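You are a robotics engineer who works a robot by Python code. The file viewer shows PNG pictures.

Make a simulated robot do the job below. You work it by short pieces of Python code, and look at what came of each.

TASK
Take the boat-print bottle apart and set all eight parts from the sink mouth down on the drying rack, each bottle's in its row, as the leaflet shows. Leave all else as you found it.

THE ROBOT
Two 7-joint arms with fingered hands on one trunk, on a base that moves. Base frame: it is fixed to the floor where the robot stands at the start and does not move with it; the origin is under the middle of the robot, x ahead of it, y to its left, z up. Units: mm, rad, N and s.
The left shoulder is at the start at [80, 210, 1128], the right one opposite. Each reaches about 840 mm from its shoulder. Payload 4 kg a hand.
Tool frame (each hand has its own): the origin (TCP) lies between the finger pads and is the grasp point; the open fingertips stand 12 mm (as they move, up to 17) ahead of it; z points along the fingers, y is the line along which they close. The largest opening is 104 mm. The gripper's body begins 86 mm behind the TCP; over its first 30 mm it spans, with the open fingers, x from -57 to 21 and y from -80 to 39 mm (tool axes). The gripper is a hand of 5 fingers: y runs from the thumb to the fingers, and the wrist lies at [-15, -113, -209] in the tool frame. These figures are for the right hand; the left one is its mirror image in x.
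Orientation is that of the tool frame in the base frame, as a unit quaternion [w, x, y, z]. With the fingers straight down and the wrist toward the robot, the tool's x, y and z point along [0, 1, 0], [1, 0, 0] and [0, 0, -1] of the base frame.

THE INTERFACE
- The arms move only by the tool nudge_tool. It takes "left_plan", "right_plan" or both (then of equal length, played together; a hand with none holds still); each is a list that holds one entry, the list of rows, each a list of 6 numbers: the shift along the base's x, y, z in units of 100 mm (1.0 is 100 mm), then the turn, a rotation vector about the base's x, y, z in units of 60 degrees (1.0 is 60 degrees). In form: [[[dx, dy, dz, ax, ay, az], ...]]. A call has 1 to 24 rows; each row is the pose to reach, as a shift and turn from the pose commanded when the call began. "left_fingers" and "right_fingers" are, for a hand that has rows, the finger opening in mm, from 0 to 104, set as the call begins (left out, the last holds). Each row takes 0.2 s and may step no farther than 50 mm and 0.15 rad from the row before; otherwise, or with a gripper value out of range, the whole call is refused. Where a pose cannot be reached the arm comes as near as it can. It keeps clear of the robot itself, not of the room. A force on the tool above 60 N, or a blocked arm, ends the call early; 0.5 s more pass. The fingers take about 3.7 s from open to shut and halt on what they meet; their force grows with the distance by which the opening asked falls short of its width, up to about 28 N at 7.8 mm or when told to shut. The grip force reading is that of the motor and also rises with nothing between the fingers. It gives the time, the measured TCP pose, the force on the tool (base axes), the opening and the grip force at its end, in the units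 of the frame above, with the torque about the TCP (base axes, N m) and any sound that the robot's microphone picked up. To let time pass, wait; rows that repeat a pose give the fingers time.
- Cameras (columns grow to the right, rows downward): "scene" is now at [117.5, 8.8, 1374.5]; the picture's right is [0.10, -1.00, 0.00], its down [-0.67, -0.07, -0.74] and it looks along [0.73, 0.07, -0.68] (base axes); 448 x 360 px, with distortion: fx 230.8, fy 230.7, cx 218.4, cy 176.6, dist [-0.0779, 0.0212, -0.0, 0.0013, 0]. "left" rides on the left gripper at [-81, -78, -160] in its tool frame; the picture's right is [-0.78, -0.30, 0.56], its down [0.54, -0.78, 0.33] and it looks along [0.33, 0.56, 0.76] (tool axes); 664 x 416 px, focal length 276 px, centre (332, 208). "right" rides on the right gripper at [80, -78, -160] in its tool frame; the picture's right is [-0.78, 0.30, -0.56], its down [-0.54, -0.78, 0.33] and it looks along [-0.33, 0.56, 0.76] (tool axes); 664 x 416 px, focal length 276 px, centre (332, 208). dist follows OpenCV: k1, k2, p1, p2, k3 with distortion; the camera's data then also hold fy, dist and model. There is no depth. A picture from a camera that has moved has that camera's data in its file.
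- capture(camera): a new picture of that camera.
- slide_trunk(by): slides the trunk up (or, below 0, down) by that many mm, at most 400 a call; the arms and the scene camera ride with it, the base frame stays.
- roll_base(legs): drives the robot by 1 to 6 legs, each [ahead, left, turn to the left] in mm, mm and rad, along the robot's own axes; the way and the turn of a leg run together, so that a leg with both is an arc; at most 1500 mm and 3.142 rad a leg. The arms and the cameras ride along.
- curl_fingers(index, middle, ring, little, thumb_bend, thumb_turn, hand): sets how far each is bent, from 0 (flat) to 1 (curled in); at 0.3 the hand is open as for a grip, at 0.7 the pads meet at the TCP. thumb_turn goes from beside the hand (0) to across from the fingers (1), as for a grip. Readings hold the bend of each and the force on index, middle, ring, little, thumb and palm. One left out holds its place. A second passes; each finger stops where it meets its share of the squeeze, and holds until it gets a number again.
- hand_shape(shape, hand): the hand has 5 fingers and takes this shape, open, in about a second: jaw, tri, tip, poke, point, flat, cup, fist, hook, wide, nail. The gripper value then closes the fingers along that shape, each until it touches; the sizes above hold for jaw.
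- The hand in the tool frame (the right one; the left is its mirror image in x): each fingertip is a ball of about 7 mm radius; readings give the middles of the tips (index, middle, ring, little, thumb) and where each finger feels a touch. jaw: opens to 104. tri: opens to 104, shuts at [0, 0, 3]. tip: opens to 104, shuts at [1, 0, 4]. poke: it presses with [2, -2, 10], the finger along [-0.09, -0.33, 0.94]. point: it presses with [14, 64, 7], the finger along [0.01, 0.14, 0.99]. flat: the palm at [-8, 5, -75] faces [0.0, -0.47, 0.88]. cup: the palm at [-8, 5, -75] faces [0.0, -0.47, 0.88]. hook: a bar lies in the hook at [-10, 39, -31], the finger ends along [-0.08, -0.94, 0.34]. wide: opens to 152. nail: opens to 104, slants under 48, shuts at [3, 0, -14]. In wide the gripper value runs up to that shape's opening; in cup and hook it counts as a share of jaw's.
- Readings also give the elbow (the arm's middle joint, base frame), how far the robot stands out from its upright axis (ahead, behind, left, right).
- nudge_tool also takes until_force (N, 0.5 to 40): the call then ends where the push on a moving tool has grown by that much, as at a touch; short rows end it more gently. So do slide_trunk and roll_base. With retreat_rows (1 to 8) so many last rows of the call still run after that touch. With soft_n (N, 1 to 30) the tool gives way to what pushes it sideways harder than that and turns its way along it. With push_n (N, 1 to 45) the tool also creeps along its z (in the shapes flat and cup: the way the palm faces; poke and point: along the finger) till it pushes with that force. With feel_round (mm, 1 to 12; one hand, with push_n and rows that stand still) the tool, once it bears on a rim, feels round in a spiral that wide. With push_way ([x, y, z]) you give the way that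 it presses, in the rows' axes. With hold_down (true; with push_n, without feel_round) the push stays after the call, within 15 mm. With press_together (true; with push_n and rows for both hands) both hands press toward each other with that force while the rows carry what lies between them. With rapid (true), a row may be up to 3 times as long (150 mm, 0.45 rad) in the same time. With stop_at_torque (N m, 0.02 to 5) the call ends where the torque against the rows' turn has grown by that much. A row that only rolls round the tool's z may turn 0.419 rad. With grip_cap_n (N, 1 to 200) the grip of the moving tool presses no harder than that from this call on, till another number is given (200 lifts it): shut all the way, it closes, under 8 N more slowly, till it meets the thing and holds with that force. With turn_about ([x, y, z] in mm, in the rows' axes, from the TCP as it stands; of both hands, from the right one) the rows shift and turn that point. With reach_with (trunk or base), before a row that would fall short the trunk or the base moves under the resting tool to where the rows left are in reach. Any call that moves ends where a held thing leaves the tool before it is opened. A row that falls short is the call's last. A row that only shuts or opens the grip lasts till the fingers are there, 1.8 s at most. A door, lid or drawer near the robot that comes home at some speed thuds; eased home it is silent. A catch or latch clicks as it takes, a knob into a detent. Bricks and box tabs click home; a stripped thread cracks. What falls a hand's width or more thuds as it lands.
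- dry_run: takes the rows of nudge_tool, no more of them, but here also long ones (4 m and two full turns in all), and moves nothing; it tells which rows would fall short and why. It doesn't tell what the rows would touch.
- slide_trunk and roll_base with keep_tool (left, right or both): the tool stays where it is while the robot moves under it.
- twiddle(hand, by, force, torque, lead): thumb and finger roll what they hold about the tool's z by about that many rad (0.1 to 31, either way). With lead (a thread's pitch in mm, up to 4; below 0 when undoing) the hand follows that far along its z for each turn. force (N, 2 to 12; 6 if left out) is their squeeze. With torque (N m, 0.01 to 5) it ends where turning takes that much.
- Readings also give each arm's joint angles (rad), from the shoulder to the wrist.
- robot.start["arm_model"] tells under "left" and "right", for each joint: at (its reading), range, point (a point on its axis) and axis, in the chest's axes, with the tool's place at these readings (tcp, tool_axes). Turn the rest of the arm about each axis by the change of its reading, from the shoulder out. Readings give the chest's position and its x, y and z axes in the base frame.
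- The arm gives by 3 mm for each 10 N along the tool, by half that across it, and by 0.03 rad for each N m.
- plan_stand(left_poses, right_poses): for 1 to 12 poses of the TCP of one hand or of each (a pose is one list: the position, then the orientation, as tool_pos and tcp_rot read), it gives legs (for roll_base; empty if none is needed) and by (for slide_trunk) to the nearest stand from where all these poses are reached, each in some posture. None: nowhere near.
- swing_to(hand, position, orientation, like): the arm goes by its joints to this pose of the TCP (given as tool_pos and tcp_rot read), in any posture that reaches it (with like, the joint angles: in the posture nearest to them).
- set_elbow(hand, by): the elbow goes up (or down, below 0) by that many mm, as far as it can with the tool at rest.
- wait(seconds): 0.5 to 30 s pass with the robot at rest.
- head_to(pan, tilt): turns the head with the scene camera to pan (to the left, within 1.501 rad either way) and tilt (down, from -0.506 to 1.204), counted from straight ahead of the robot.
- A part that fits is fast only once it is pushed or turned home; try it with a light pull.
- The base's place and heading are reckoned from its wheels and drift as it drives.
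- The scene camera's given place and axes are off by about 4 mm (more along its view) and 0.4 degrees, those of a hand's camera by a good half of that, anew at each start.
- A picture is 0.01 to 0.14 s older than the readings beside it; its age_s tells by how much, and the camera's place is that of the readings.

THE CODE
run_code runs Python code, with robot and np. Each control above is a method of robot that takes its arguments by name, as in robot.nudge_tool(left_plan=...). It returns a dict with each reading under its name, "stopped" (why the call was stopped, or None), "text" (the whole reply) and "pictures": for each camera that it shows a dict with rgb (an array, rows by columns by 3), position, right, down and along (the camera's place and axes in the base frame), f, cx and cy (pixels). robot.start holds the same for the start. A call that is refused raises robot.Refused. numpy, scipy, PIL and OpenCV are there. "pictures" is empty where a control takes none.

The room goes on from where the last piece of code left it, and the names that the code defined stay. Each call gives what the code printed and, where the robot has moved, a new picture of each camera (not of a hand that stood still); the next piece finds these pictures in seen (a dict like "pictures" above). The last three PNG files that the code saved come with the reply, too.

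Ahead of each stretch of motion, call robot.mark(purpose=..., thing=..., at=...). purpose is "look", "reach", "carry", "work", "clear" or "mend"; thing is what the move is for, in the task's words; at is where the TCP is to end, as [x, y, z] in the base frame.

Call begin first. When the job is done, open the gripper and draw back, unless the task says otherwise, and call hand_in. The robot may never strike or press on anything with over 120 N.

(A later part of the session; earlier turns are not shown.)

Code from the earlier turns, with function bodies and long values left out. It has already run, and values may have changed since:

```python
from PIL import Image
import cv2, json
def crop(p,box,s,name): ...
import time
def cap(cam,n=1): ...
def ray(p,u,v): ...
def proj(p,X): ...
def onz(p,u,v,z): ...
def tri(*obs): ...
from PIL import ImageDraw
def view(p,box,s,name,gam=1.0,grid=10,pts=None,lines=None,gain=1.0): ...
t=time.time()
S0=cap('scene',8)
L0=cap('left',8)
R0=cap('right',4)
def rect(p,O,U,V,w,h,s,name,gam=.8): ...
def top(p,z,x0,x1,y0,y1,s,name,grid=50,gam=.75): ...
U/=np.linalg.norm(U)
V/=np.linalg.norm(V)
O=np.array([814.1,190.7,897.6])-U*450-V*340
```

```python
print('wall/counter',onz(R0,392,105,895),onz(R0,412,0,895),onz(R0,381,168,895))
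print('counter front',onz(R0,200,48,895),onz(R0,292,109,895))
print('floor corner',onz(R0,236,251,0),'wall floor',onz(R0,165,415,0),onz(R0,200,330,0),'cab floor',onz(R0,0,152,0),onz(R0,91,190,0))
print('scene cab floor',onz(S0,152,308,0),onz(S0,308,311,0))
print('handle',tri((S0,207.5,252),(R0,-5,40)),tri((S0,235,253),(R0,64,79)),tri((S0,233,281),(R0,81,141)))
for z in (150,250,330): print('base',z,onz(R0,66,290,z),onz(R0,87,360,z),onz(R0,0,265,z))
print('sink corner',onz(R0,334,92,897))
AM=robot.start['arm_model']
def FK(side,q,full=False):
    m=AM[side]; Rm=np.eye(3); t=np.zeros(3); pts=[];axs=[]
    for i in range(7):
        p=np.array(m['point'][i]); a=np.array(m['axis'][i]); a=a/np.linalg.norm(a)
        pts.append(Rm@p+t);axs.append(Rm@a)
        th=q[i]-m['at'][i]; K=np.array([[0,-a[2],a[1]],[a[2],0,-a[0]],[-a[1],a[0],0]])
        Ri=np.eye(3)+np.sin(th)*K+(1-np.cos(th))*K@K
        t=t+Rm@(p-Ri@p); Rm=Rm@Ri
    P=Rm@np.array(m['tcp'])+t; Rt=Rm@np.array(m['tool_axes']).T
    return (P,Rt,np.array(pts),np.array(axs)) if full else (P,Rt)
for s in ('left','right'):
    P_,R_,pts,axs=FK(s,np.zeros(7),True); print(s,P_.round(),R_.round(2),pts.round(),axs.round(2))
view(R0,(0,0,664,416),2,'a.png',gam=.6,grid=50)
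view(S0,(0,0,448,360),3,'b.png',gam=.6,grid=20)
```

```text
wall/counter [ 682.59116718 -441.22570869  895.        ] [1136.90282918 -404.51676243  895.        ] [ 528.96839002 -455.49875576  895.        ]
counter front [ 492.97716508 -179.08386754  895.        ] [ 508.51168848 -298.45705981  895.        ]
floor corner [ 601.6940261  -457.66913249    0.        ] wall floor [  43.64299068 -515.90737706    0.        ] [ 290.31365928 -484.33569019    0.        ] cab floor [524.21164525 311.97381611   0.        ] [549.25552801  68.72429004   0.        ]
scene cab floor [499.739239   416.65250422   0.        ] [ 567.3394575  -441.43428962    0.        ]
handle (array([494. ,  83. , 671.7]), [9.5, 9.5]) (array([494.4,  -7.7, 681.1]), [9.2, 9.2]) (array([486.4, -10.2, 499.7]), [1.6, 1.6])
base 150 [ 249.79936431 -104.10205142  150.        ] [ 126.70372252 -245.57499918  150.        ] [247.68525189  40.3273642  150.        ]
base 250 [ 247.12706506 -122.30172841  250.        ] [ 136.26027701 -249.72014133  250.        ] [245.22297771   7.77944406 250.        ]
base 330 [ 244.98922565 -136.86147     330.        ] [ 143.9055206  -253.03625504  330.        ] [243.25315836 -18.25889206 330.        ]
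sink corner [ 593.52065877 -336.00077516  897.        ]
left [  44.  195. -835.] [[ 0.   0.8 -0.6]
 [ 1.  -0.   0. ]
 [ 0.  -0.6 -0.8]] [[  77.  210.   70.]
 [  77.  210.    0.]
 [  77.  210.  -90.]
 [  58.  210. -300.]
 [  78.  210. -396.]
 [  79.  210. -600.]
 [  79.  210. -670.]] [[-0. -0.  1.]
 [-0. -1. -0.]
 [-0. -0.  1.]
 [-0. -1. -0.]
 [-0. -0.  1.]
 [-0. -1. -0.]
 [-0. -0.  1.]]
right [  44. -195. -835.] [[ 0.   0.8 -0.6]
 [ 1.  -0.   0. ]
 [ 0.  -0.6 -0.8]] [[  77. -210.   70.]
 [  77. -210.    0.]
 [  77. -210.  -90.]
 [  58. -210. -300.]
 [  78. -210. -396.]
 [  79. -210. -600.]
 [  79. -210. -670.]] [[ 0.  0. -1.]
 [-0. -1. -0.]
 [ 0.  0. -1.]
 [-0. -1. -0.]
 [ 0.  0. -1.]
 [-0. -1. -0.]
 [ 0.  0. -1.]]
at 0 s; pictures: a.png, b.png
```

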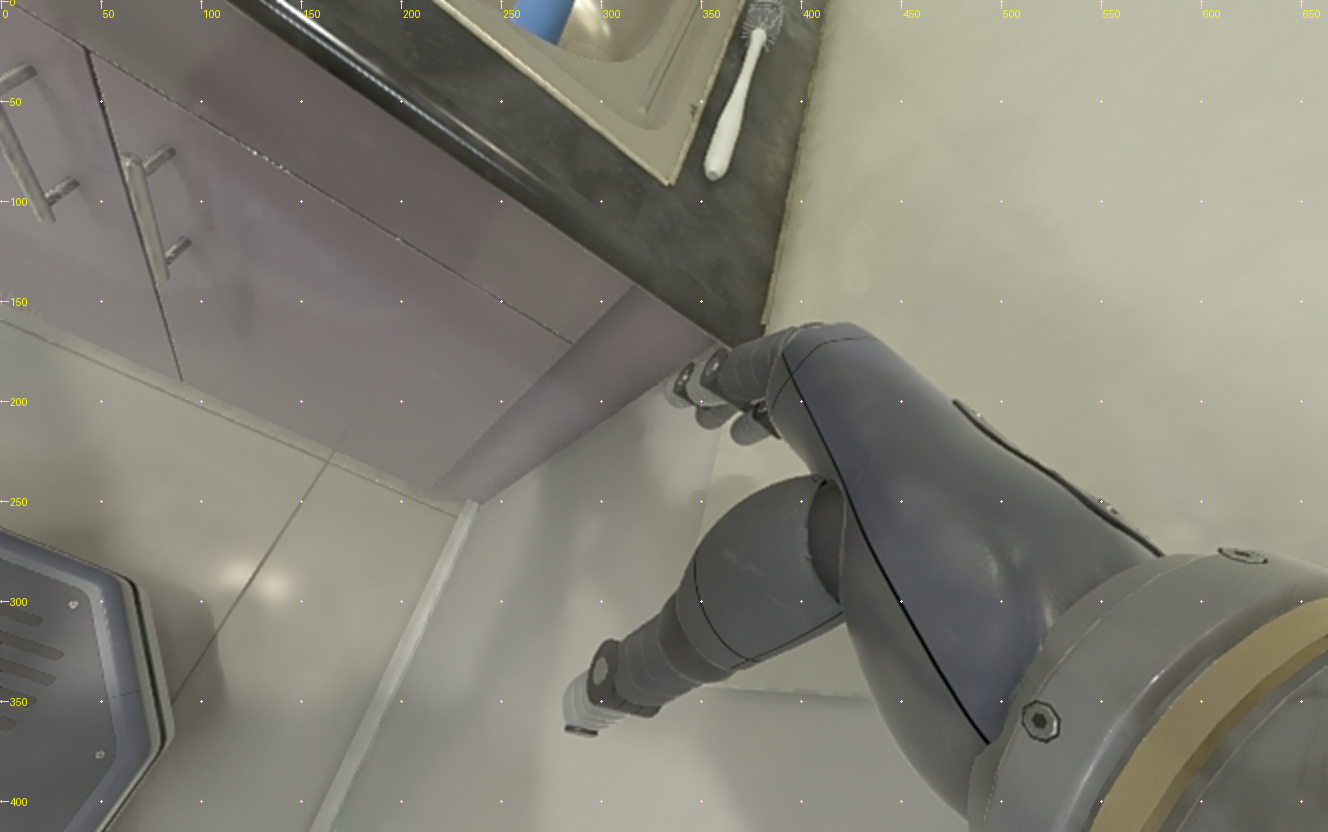

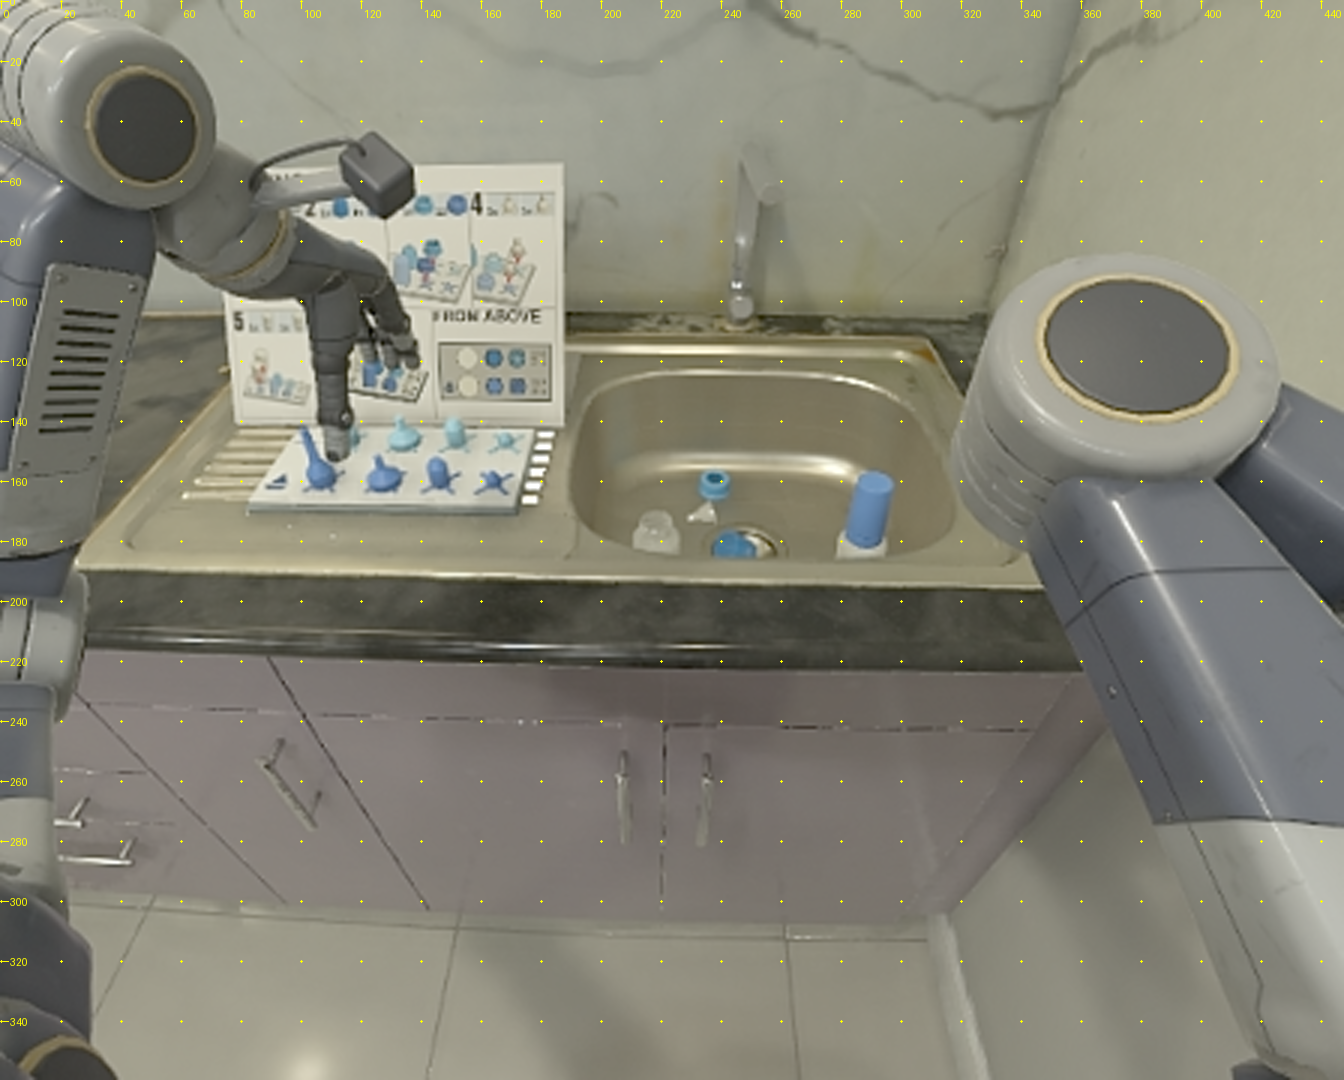

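```python
def show(r,keys=None):
    global ST
    ST=r
    print('stopped:',r['stopped'],'t',r.get('clock'))
    for s in ('left','right'):
        if keys and s not in keys: continue
        print(s,'pos',r[s+'_tool_pos'],'rot',r[s+'_tcp_rot'],'F',r[s+'_ft_force'],'T',r[s+'_ft_torque'],'gap',r[s+'_finger_gap'],'grip',r[s+'_grip_force'],'ff',r[s+'_finger forces'],'q',r[s+'_joint angles'],'elb',r[s+'_elbow'])
    known=set(robot.start.keys())
    ex={k:v for k,v in r.items() if k not in known}
    if ex: print(ex)
robot.mark(purpose='reach',thing='parts in the sink',at=[472,-267,997])
r=robot.roll_base(legs=[[170,100,0]]); show(r); print(r['text'])
robot.mark(purpose='look',thing='parts in the sink',at=[472,-267,997])
r=robot.head_to(pan=0.0,tilt=0.85); ST=r
S1=cap('scene',6);L1=cap('left',6);R1=cap('right',6)
```

```text
stopped: None t 2.8
left pos [686.4, 350.2, 1118.8] rot [-0.001, 0.708, 0.706, -0.001] F [-0.6, 0.9, -0.5] T [0.0, -0.01, 0.03] gap 103.7 grip 0.1 ff [0.0, 0.1, 0.0, 0.0, 0.0, 0.0] q [0.686, 1.477, -0.613, 1.635, 0.969, -2.014, 0.504] elb [470.3, 507.2, 1084.1]
right pos [473.8, -267.2, 995.7] rot [-0.001, 0.707, 0.708, -0.001] F [0.5, 0.3, 0.3] T [-0.03, 0.0, -0.02] gap 103.6 grip 0.1 ff [0.0, 0.0, 0.1, 0.1, 0.0, 0.0] q [-0.176, 1.836, 1.281, 2.269, -1.388, -1.937, -2.023] elb [533.4, -40.5, 1201.3]
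clock: 2.8
left_tool_pos: [686.4, 350.2, 1118.8]
left_tcp_rot: [-0.001, 0.708, 0.706, -0.001]
left_ft_force: [-0.6, 0.9, -0.5]
left_ft_torque: [0.0, -0.01, 0.03]
left_finger_gap: 103.7
left_grip_force: 0.1
left_shape: jaw
left_bend: [0.3, 0.3, 0.3, 0.3, 0.3, 0.97]
left_finger forces: [0.0, 0.1, 0.0, 0.0, 0.0, 0.0]
left_fingertips: [[-6.0, 58.4, 3.2], [11.2, 59.0, 3.6], [28.4, 60.2, -0.3], [42.9, 57.1, -19.5], [0.3, -59.5, 2.1]]
left_joint angles: [0.686, 1.477, -0.613, 1.635, 0.969, -2.014, 0.504]
left_elbow: [470.3, 507.2, 1084.1]
right_tool_pos: [473.8, -267.2, 995.7]
right_tcp_rot: [-0.001, 0.707, 0.708, -0.001]
right_ft_force: [0.5, 0.3, 0.3]
right_ft_torque: [-0.03, 0.0, -0.02]
right_finger_gap: 103.6
right_grip_force: 0.1
right_shape: jaw
right_bend: [0.3, 0.3, 0.3, 0.3, 0.3, 0.97]
right_finger forces: [0.0, 0.0, 0.1, 0.1, 0.0, 0.0]
right_fingertips: [[6.1, 58.0, 3.3], [-10.9, 58.7, 3.3], [-27.8, 59.3, 0.7], [-43.4, 56.1, -19.2], [-0.9, -59.6, 2.1]]
right_joint angles: [-0.176, 1.836, 1.281, 2.269, -1.388, -1.937, -2.023]
right_elbow: [533.4, -40.5, 1201.3]
trunk travel left (down, up): [-503.0, 337.0]
robot x, y, heading: [169.0, 98.6, 0.009]
stands out: [592.0, 270.0, 484.0, 429.0]
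chest position: [173.4, 101.2, 1127.0]
chest axes: [[1.0, 0.0013, -0.0035], [-0.0013, 1.0, -0.001], [0.0035, 0.001, 1.0]]
head pan, tilt: [0.099, 0.74]
at 4 s; pictures: scene, right, left
```

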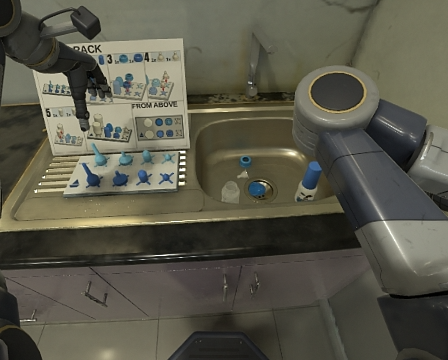

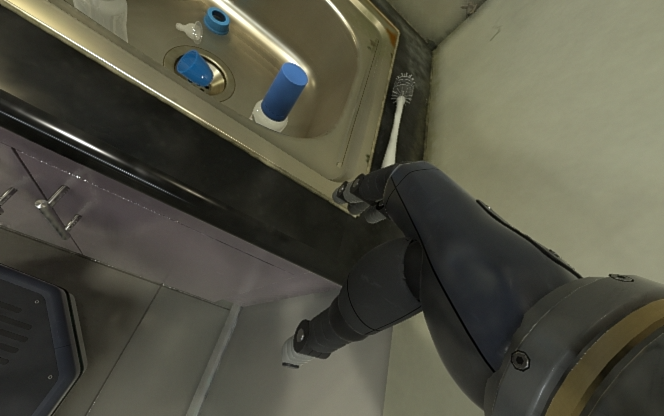

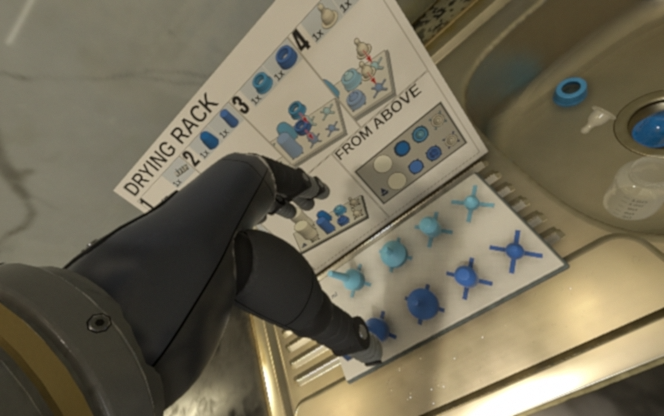

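```python
view(R1,(160,0,320,140),8,'a.png',gam=.7)
view(S1,(210,145,330,215),11,'b.png',gam=.7)
view(L1,(540,65,664,230),7,'c.png',gam=.7)
```

```text
at 4 s; pictures: a.png, b.png, c.png
```

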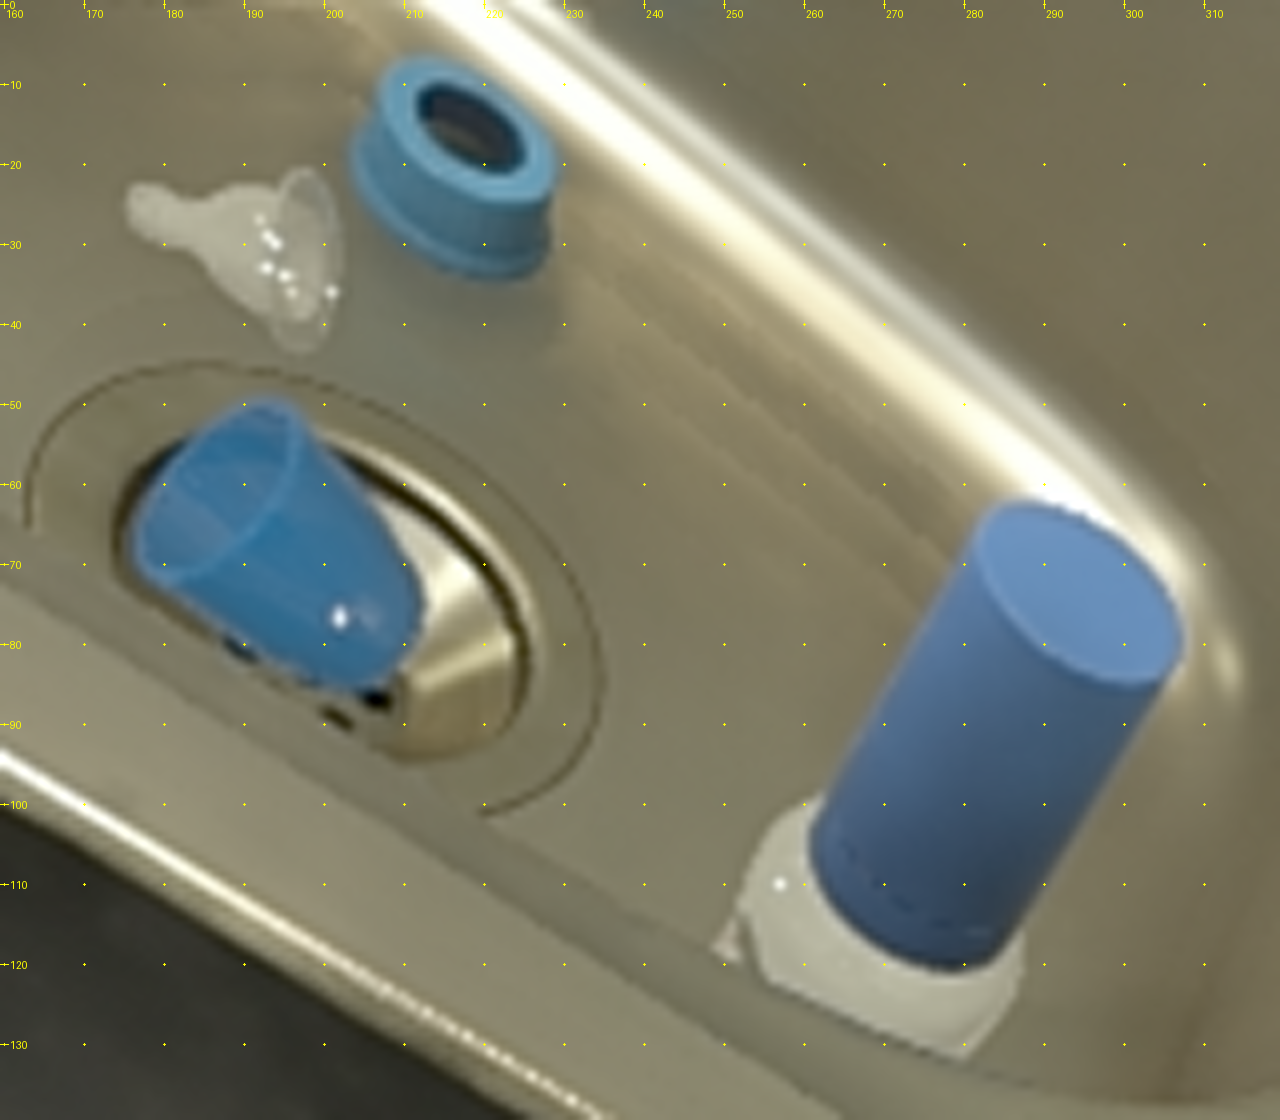

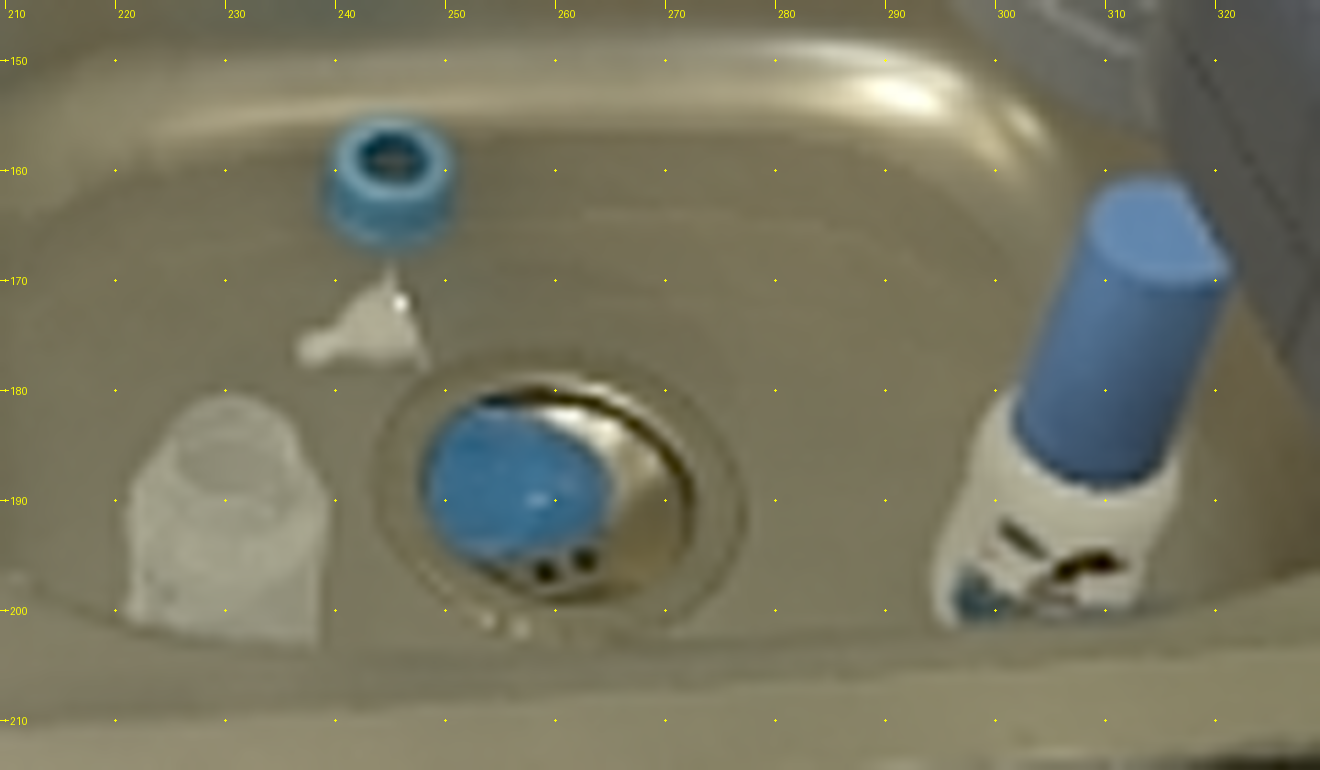

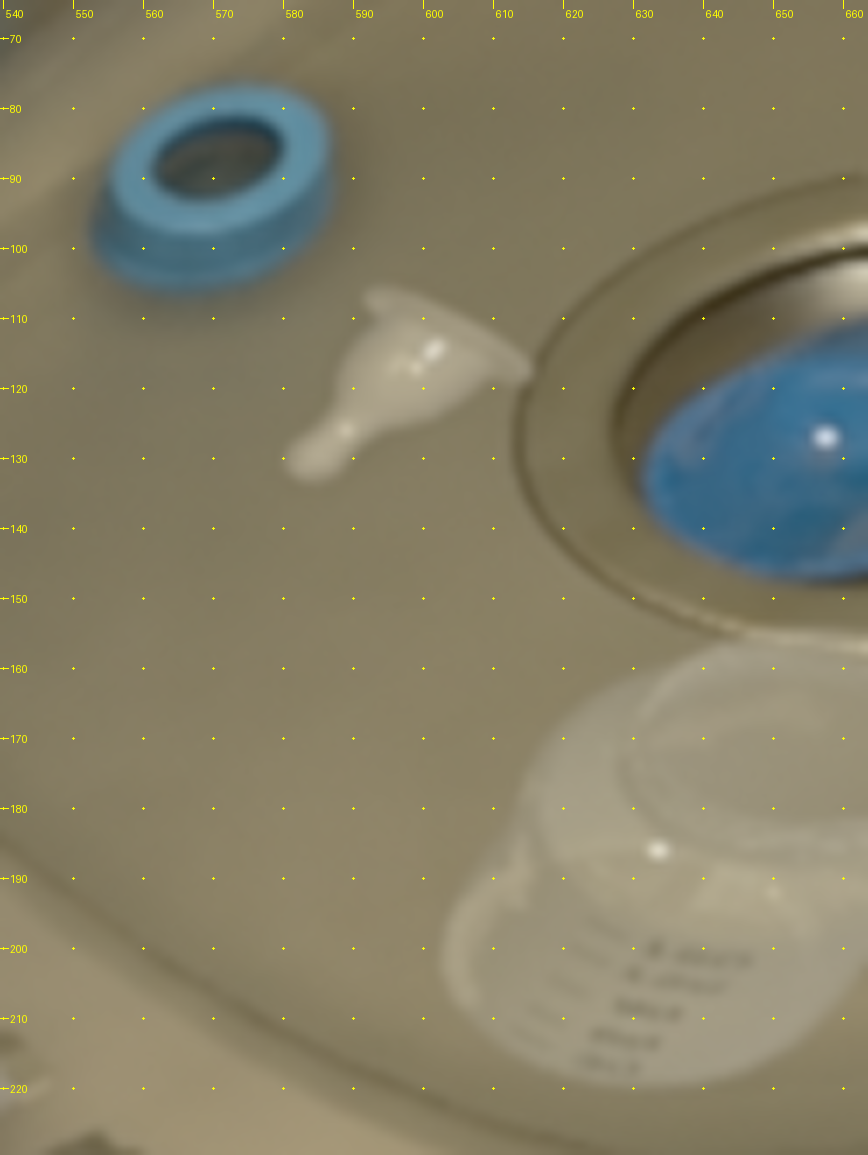

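```python
view(L1,(315,165,575,385),5,'a.png',gam=.7)
view(S1,(55,135,190,205),10,'b.png',gam=.7)
view(S1,(30,30,280,160),5,'c.png',gam=.8)
```

```text
at 4 s; pictures: a.png, b.png, c.png
```

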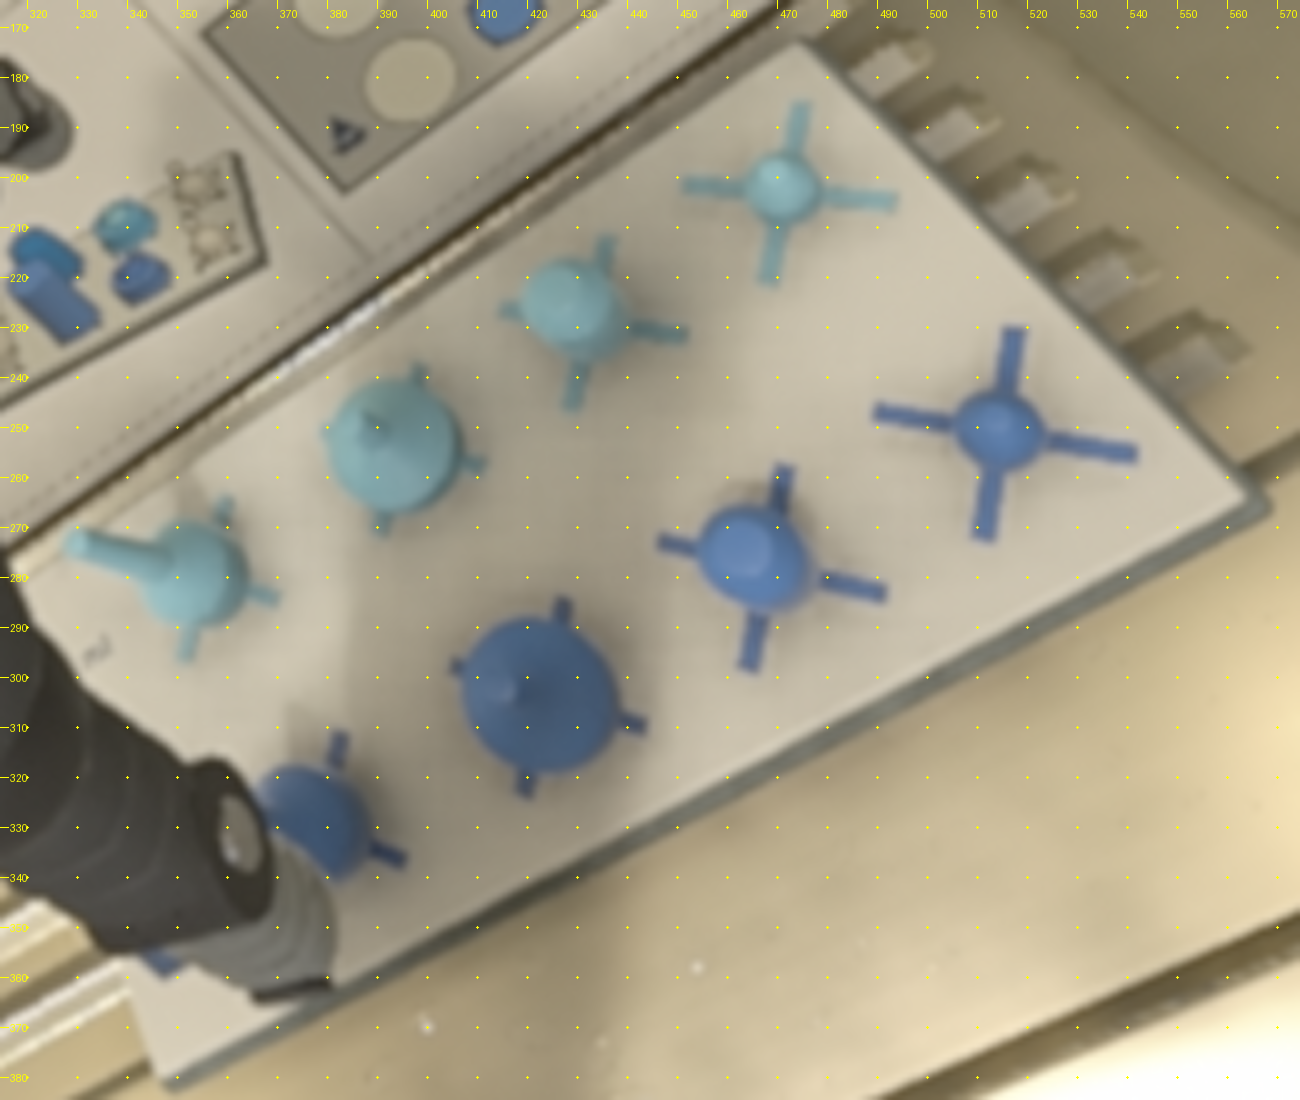

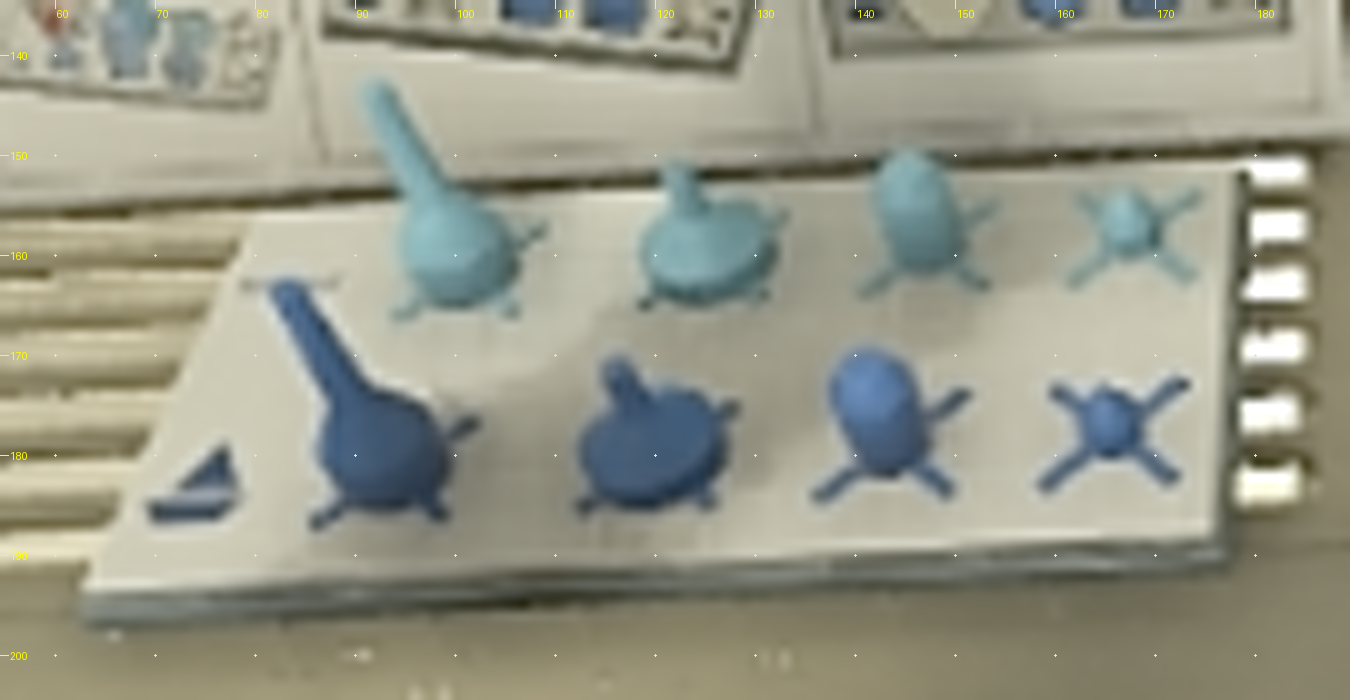

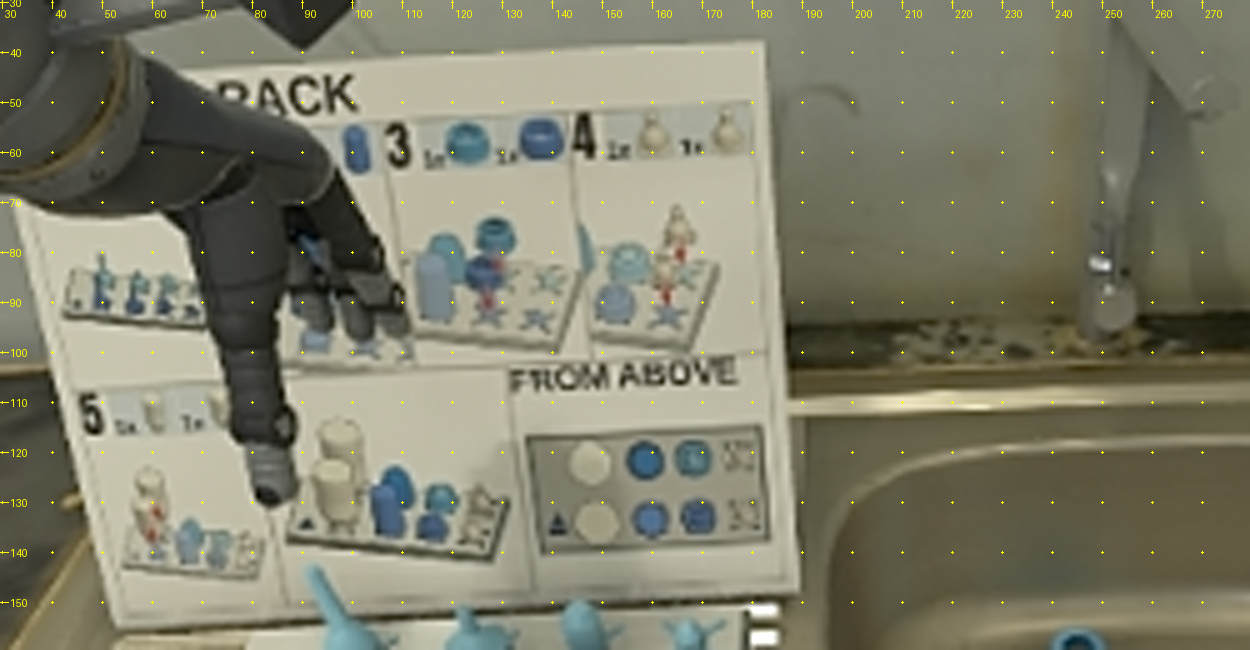

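```python
from scipy.optimize import least_squares
np.set_printoptions(suppress=True,precision=3,linewidth=160)
unit=lambda v:np.array(v,float)/np.linalg.norm(v)
def px(box,s,pts): return [(x/s+box[0]-.5,y/s+box[1]-.5) for x,y in pts]
def seg_sdf(rh,poly):
    A=np.array(poly,float);B=np.roll(A,-1,0); E=B-A
    W=rh[...,None,:]-A; t=np.clip((W*E).sum(-1)/((E*E).sum(-1)+1e-12),0,1)
    D=np.linalg.norm(W-t[...,None]*E,axis=-1).min(-1)
    y=rh[...,None,1]; c=((A[:,1]>y)!=(B[:,1]>y))&(rh[...,None,0]<A[:,0]+(y-A[:,1])*E[:,0]/(E[:,1]+1e-12))
    return np.where(c.sum(-1)%2==1,-D,D)
def rev_sdf(X,c,a,prof):
    poly=[(r,h) for r,h in prof]+[(-r,h) for r,h in prof[::-1]]
    W=X-c; h=W@a; r=np.linalg.norm(W-h[...,None]*a,axis=-1)
    return seg_sdf(np.stack([r,h],-1),poly)
def rays(p,pts):
    R=[ray(p,u,v) for u,v in pts]; return np.array([r[0] for r in R]),np.array([r[1] for r in R])
def sil(RY,c,a,prof):
    O,D=RY; hs=[h for r,h in prof]; m=c+a*(min(hs)+max(hs))/2
    t0=((m-O)*D).sum(1); span=(max(hs)-min(hs))/2+max(r for r,h in prof)
    for it in range(3):
        T=t0[:,None]+np.linspace(-span,span,61 if it==0 else 15)
        S=rev_sdf(O[:,None]+T[...,None]*D[:,None],c,a,prof); i=S.argmin(1); t0=T[np.arange(len(O)),i]; span=(T[0,1]-T[0,0])
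    return S.min(1)
def circ(RY,c,a,r):
    O,D=RY; u=unit(np.cross(a,[.3,.5,.1]));v=np.cross(a,u); th=np.linspace(0,2*np.pi,1440)
    C=c+r*(np.cos(th)[:,None]*u+np.sin(th)[:,None]*v)
    d=np.linalg.norm(np.cross(C[None]-O[:,None],D[:,None]),axis=-1).min(1)
    X=O+D*(((c-O)@a)/(D@a))[:,None]
    return d*np.sign(np.linalg.norm(X-c,axis=1)-r)
def rings(c,a,prof):
    u=unit(np.cross(a,[.3,.5,.1]));v=np.cross(a,u); th=np.linspace(0,2*np.pi,60)
    return [np.array(c)+np.array(a)*h+r*(np.cos(th)[:,None]*u+np.sin(th)[:,None]*v) for r,h in prof]
def ax(az,el): return np.array([np.cos(el)*np.cos(az),np.cos(el)*np.sin(az),np.sin(el)])
Z=np.array([0,0,1.])
bR=((160,0),8);bS=((210,145),11);bL=((540,65),7)
print('ring top',tri((R1,*px(*bR,[(470,128)])[0]),(S1,*px(*bS,[(392,158)])[0]),(L1,*px(*bL,[(218,158)])[0])))
print('teat tip ball',tri((R1,*px(*bR,[(153,212)])[0]),(S1,*px(*bS,[(313,349)])[0]),(L1,*px(*bL,[(316,455)])[0])))
print('tallcap top',tri((R1,*px(*bR,[(1078,590)])[0]),(S1,*px(*bS,[(1161,229)])[0])))
print('spout',tri((S1,272.5,49),(S0,256.5,64.5)),tri((S1,252,34),(S0,247,52)))
print('leaflet TR',tri((S1,182.5,38),(S0,187.5,54)))
# drain ring
RY=[rays(R1,px(*bR,[(28,500),(70,405),(200,361),(350,398),(500,495),(590,620),(590,750),(490,812)])),rays(S1,px(*bS,[(372,485),(420,385),(550,350),(680,400),(745,510),(700,610)])),rays(L1,px(*bL,[(518,440),(560,330),(680,238),(850,178),(570,560),(700,625)]))]
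f=least_squares(lambda x:np.concatenate([circ(r,x[:3],Z,x[3]) for r in RY]),[790,-40,738,55],diff_step=1e-4);print('drain',f.x,f.fun)
mouth=rays(R1,px(*bR,[(133,530),(150,480),(200,432),(262,397),(300,420),(295,480),(250,540),(170,582)]))
RY=[rays(R1,px(*bR,[(133,530),(200,432),(262,397),(330,458),(380,520),(415,575),(425,610),(405,660),(350,692),(290,665),(220,622),(160,585)])),
 rays(S1,px(*bS,[(420,485),(440,430),(490,405),(550,418),(600,455),(611,490),(595,530),(540,555),(490,562),(440,538)])),
 rays(L1,px(*bL,[(641,480),(680,410),(760,360),(850,325),(680,540),(760,578),(850,580)]))]
def domeprof(R,H,r2): return [(R,0),(R-.5,.25*H),(R*.55+r2*.45+1,.6*H),(r2,.88*H),(r2*.7,.97*H),(0.1,H)]
def F(x):
    a=ax(x[3],x[4]); return np.concatenate([sil(r,x[:3],a,domeprof(*x[5:8])) for r in RY]+[circ(mouth,x[:3],a,x[5])])
f=least_squares(F,[790,-15,755,-1.6,-.6,22,52,14],x_scale=[1,1,1,.03,.03,1,1,1],diff_step=1e-4);print('dome',f.x,np.degrees(f.x[3:5]),f.fun.round(1))
dome=(f.x[:3],ax(*f.x[3:5]),domeprof(*f.x[5:8]))
view(R1,(160,0,320,140),6,'a.png',gam=.7,lines=rings(*dome))
view(L0,(430,0,664,190),5,'b.png',gam=.7,lines=rings(*dome))
# rack ribs
bL2=((315,165),5);bS2=((55,135),10)
ribs={'tB':([(801,102),(897,203),(768,285),(682,185)],[(1199,194),(1193,280),(1069,285),(1076,194)]),
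'tF':([(1014,327),(1137,455),(984,542),(874,411)],[(1188,380),(1177,483),(1040,490),(1051,387)]),
'rB':([(607,235),(688,336),(572,411),(500,310)],[(996,204),(988,289),(861,295),None]),
'rF':([(785,464),(887,594),(748,671),(657,541)],[(969,392),(953,495),(814,500),None]),
'cB':([(419,364),(486,465),(382,535),(322,432)],[(788,214),(768,299),(640,307),None]),
'cF':([(564,597),(646,727),(524,797),(451,665)],[(738,404),(713,506),(579,512),None]),
'bB':([(227,497),(279,601),(185,662),None],[(546,228),(518,316),(394,319),None]),
'bF':([(340,732),(406,862),None,None],[(479,421),(446,520),(311,527),None])}
for k,(a,b) in ribs.items():
    print(k,[tri((L1,*px(*bL2,[u])[0]),(S1,*px(*bS2,[v])[0])) for u,v in zip(a,b) if u and v])
for k,u,v in [('bB tip',(78,542),(376,92)),('cB tip',(368,420),(675,168)),('cF tip',(497,683),(618,365)),('rF top',(740,549),(866,372)),('rB top',(561,299),(905,170))]:
    print(k,tri((L1,*px(*bL2,[u])[0]),(S1,*px(*bS2,[v])[0])))
```

```text
ring top (array([906. ,   0.6, 757.4]), [2.3, 1.4, 2.6])
teat tip ball (array([832.6,  30.6, 742.1]), [2.2, 1.3, 2.8])
tallcap top (array([ 739.8, -175.1,  894.3]), [1.2, 1.2])
spout (array([ 916.8,  -37. , 1145.5]), [0.7, 0.7]) (array([1086.1,   -3.6, 1136.6]), [4.7, 4.7])
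leaflet TR (array([ 955.7,  198.7, 1160.9]), [0.7, 0.7])
drain [779.301 -44.882 735.884  58.1  ] [ 0.666  0.243 -0.017 -1.661 -2.375 -1.676  0.504  0.213  2.311  1.948  0.539 -1.214 -0.97   1.021 -1.071  0.564  1.505  2.504 -1.263 -2.777]
dome [774.308 -18.884 744.755  -1.101  -0.617  23.506  48.509  16.27 ] [-63.079 -35.353] [ 0.4 -0.9 -0.5 -2.5 -2.7 -1.5 -0.7 -0.6  0.9 -0.7 -0.4  1.2  2.3  2.   1.3  1.7  0.9  0.4 -0.2 -0.8  0.7  0.8 -0.7  1.3  0.5  2.6 -3.  -2.1 -0.5  0.4  0.2
 -1.3 -0.7 -1.1 -0.3 -0.3  0.9]
tB [(array([773.3, 229.1, 907.8]), [1.2, 1.2]), (array([737.1, 226.2, 908.5]), [0.9, 0.9]), (array([734.9, 261.1, 908.5]), [0.5, 0.5]), (array([768.9, 264.3, 911.4]), [0.5, 0.5])]
tF [(array([698.5, 222.8, 908.9]), [0.3, 0.3]), (array([663. , 220.4, 908.8]), [0.9, 0.9]), (array([659.9, 255.6, 909.4]), [0.9, 0.9]), (array([695.1, 258.5, 910.2]), [1.0, 1.0])]
rB [(array([768.6, 287.9, 908. ]), [1.0, 1.0]), (array([733.4, 284. , 908.2]), [0.4, 0.4]), (array([730.3, 319.1, 909. ]), [0.5, 0.5])]
rF [(array([694. , 281.3, 908.9]), [0.5, 0.5]), (array([658.7, 278.5, 908.5]), [0.6, 0.6]), (array([655.8, 313.9, 909.7]), [0.8, 0.8])]
cB [(array([764.5, 349.7, 907.4]), [0.1, 0.1]), (array([728.9, 345.9, 908.6]), [0.1, 0.1]), (array([725.1, 381. , 909.5]), [0.5, 0.5])]
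cF [(array([689.2, 343.7, 909. ]), [0.2, 0.2]), (array([654.1, 340.9, 908.8]), [0.4, 0.4]), (array([650.9, 375.5, 909.9]), [0.3, 0.3])]
bB [(array([758.1, 420.1, 908.2]), [0.1, 0.1]), (array([723.2, 417.1, 907.6]), [0.2, 0.2]), (array([719.5, 450.8, 910.3]), [0.0, 0.0])]
bF [(array([683.9, 414.9, 907.6]), [0.1, 0.1]), (array([648.5, 410.9, 909.2]), [0.0, 0.0])]
bB tip (array([739.9, 436.4, 975.8]), [0.1, 0.1])
cB tip (array([739.4, 360.9, 949.3]), [2.0, 2.0])
cF tip (array([670.8, 359.6, 944.3]), [0.1, 0.1])
rF top (array([675.4, 298.2, 937. ]), [0.3, 0.3])
rB top (array([745.9, 302.8, 941.6]), [0.1, 0.1])
at 4 s; pictures: a.png, b.png
```

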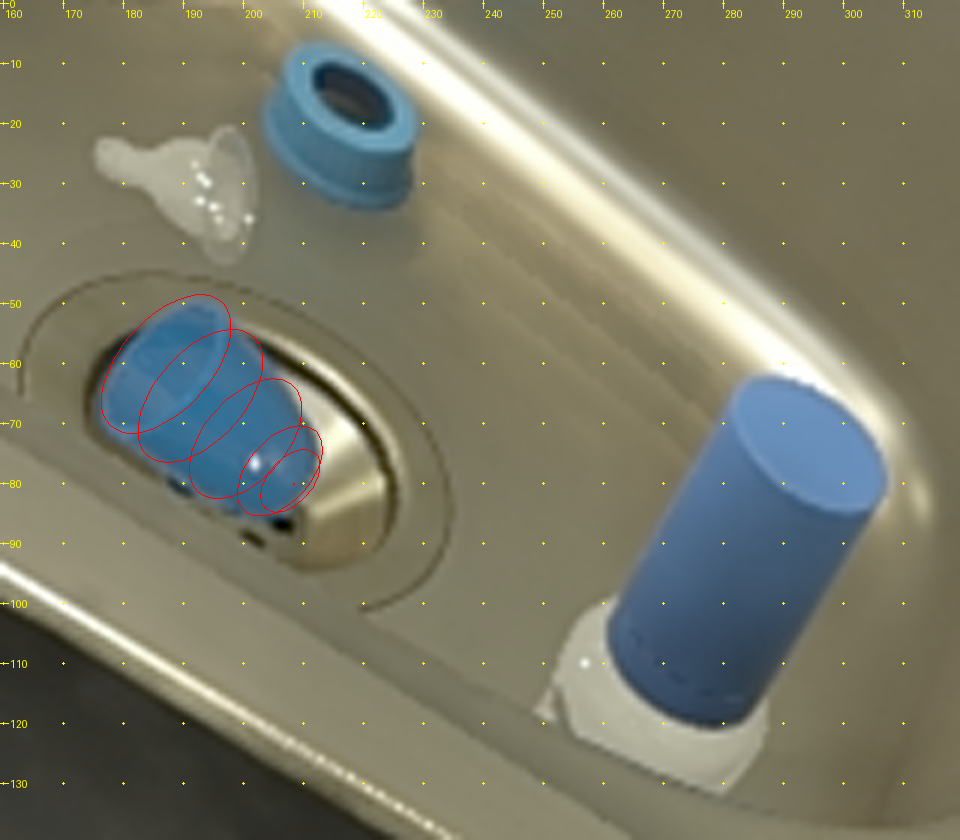

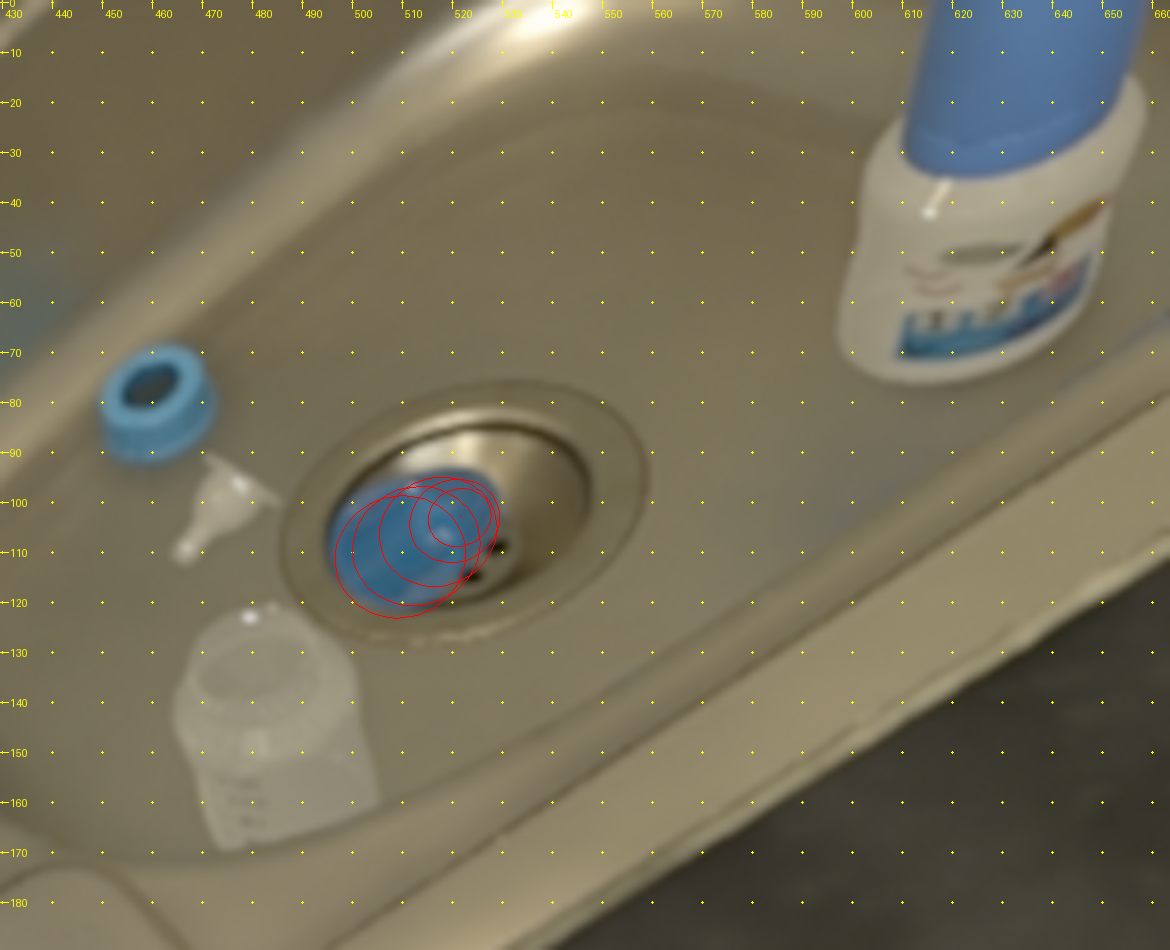

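```python
PEG={'tB':[753.5,245.2],'tF':[679.1,239.3],'rB':[749.5,303.5],'rF':[674.9,297.6],'cB':[744.8,365.3],'cF':[670.0,359.6],'bB':[739.0,435.6],'bF':[664.6,430.0]}
ZR=909.; ZF=736.
ca=np.radians(4.5); CX=np.array([np.cos(ca),np.sin(ca),0]);CY=np.array([-np.sin(ca),np.cos(ca),0]); SC=np.array([779,-45,0.])
# bottles
RY=[rays(R1,px(*bR,[(975,520),(900,660),(815,820),(810,860),(850,930),(950,972),(1000,950),(1090,805),(1175,668),(1183,630),(1120,540),(1020,499)])),rays(S1,px(*bS,[(1088,205),(1050,305),(1014,410),(1040,465),(1110,491),(1163,465),(1200,355),(1150,177)]))]
f=least_squares(lambda x:np.concatenate([sil(r,x[:3],Z,[(x[3],0),(x[4],x[5])]) for r in RY]),[740,-175,820,22,20,75],diff_step=1e-4);print('tall',f.x,f.fun.round(1))
view(R1,(60,0,160,60),8,'c.png',gam=.7)
def botprof(R,H,r): return [(R-5,0),(R,6),(R,H-32),(R-3,H-22),(r,H-14),(r,H)]
RY=[rays(S1,px(*bS,[(126,600),(126,515),(150,470),(175,422),(228,394),(285,420),(310,475),(330,515),(320,620)])),rays(L1,px(*bL,[(740,642),(650,675),(570,720),(520,800),(443,950),(490,1040),(650,1088),(800,1040)])),rays(L0,px((430,0),6,[(258,1005),(208,860),(230,780),(310,727),(400,770),(430,830),(452,950)]))]
f=least_squares(lambda x:np.concatenate([sil(r,np.r_[x[:2],ZF],Z,botprof(*x[2:])) for r in RY]),[720,60,28,90,18],diff_step=1e-4);print('plain bottle',f.x,f.fun.round(1))
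def rrect(hx,hy,r,z):
    P=[]
    for k,(sx,sy) in enumerate([(1,1),(-1,1),(-1,-1),(1,-1)]):
        for t in np.linspace(0,np.pi/2,12)+k*np.pi/2: P.append(SC+CX*(sx*(hx-r)+r*np.cos(t))+CY*(sy*(hy-r)+r*np.sin(t))+Z*z)
    return np.array(P+P[:1])
LS=[rrect(178,212,110,890),rrect(140,175,80,736)]
view(S1,(170,95,360,225),7,'a.png',gam=.7,lines=LS)
view(R1,(0,0,440,220),3,'b.png',gam=.7,lines=LS,grid=20)
```

```text
tall [ 736.919 -176.794  815.431   21.552   20.519   79.992] [ 1.4  0.2 -1.2 -0.3  0.6  1.1  1.5 -0.4 -1.6 -0.7 -0.9 -0.3  1.7  0.4 -1.9 -1.5 -0.4  1.9 -1.6  1.4]
plain bottle [705.282  66.406  27.045 116.646  16.842] [ 0.4  0.8 -2.  -0.8 -1.5 -1.6 -2.   0.4  0.8  0.3  0.7  0.2 -0.8 -0.7 -1.1 -0.6  1.2  0.8  1.6  1.8  1.3  1.1 -0.6 -0.1]
at 4 s; pictures: c.png, a.png, b.png
```

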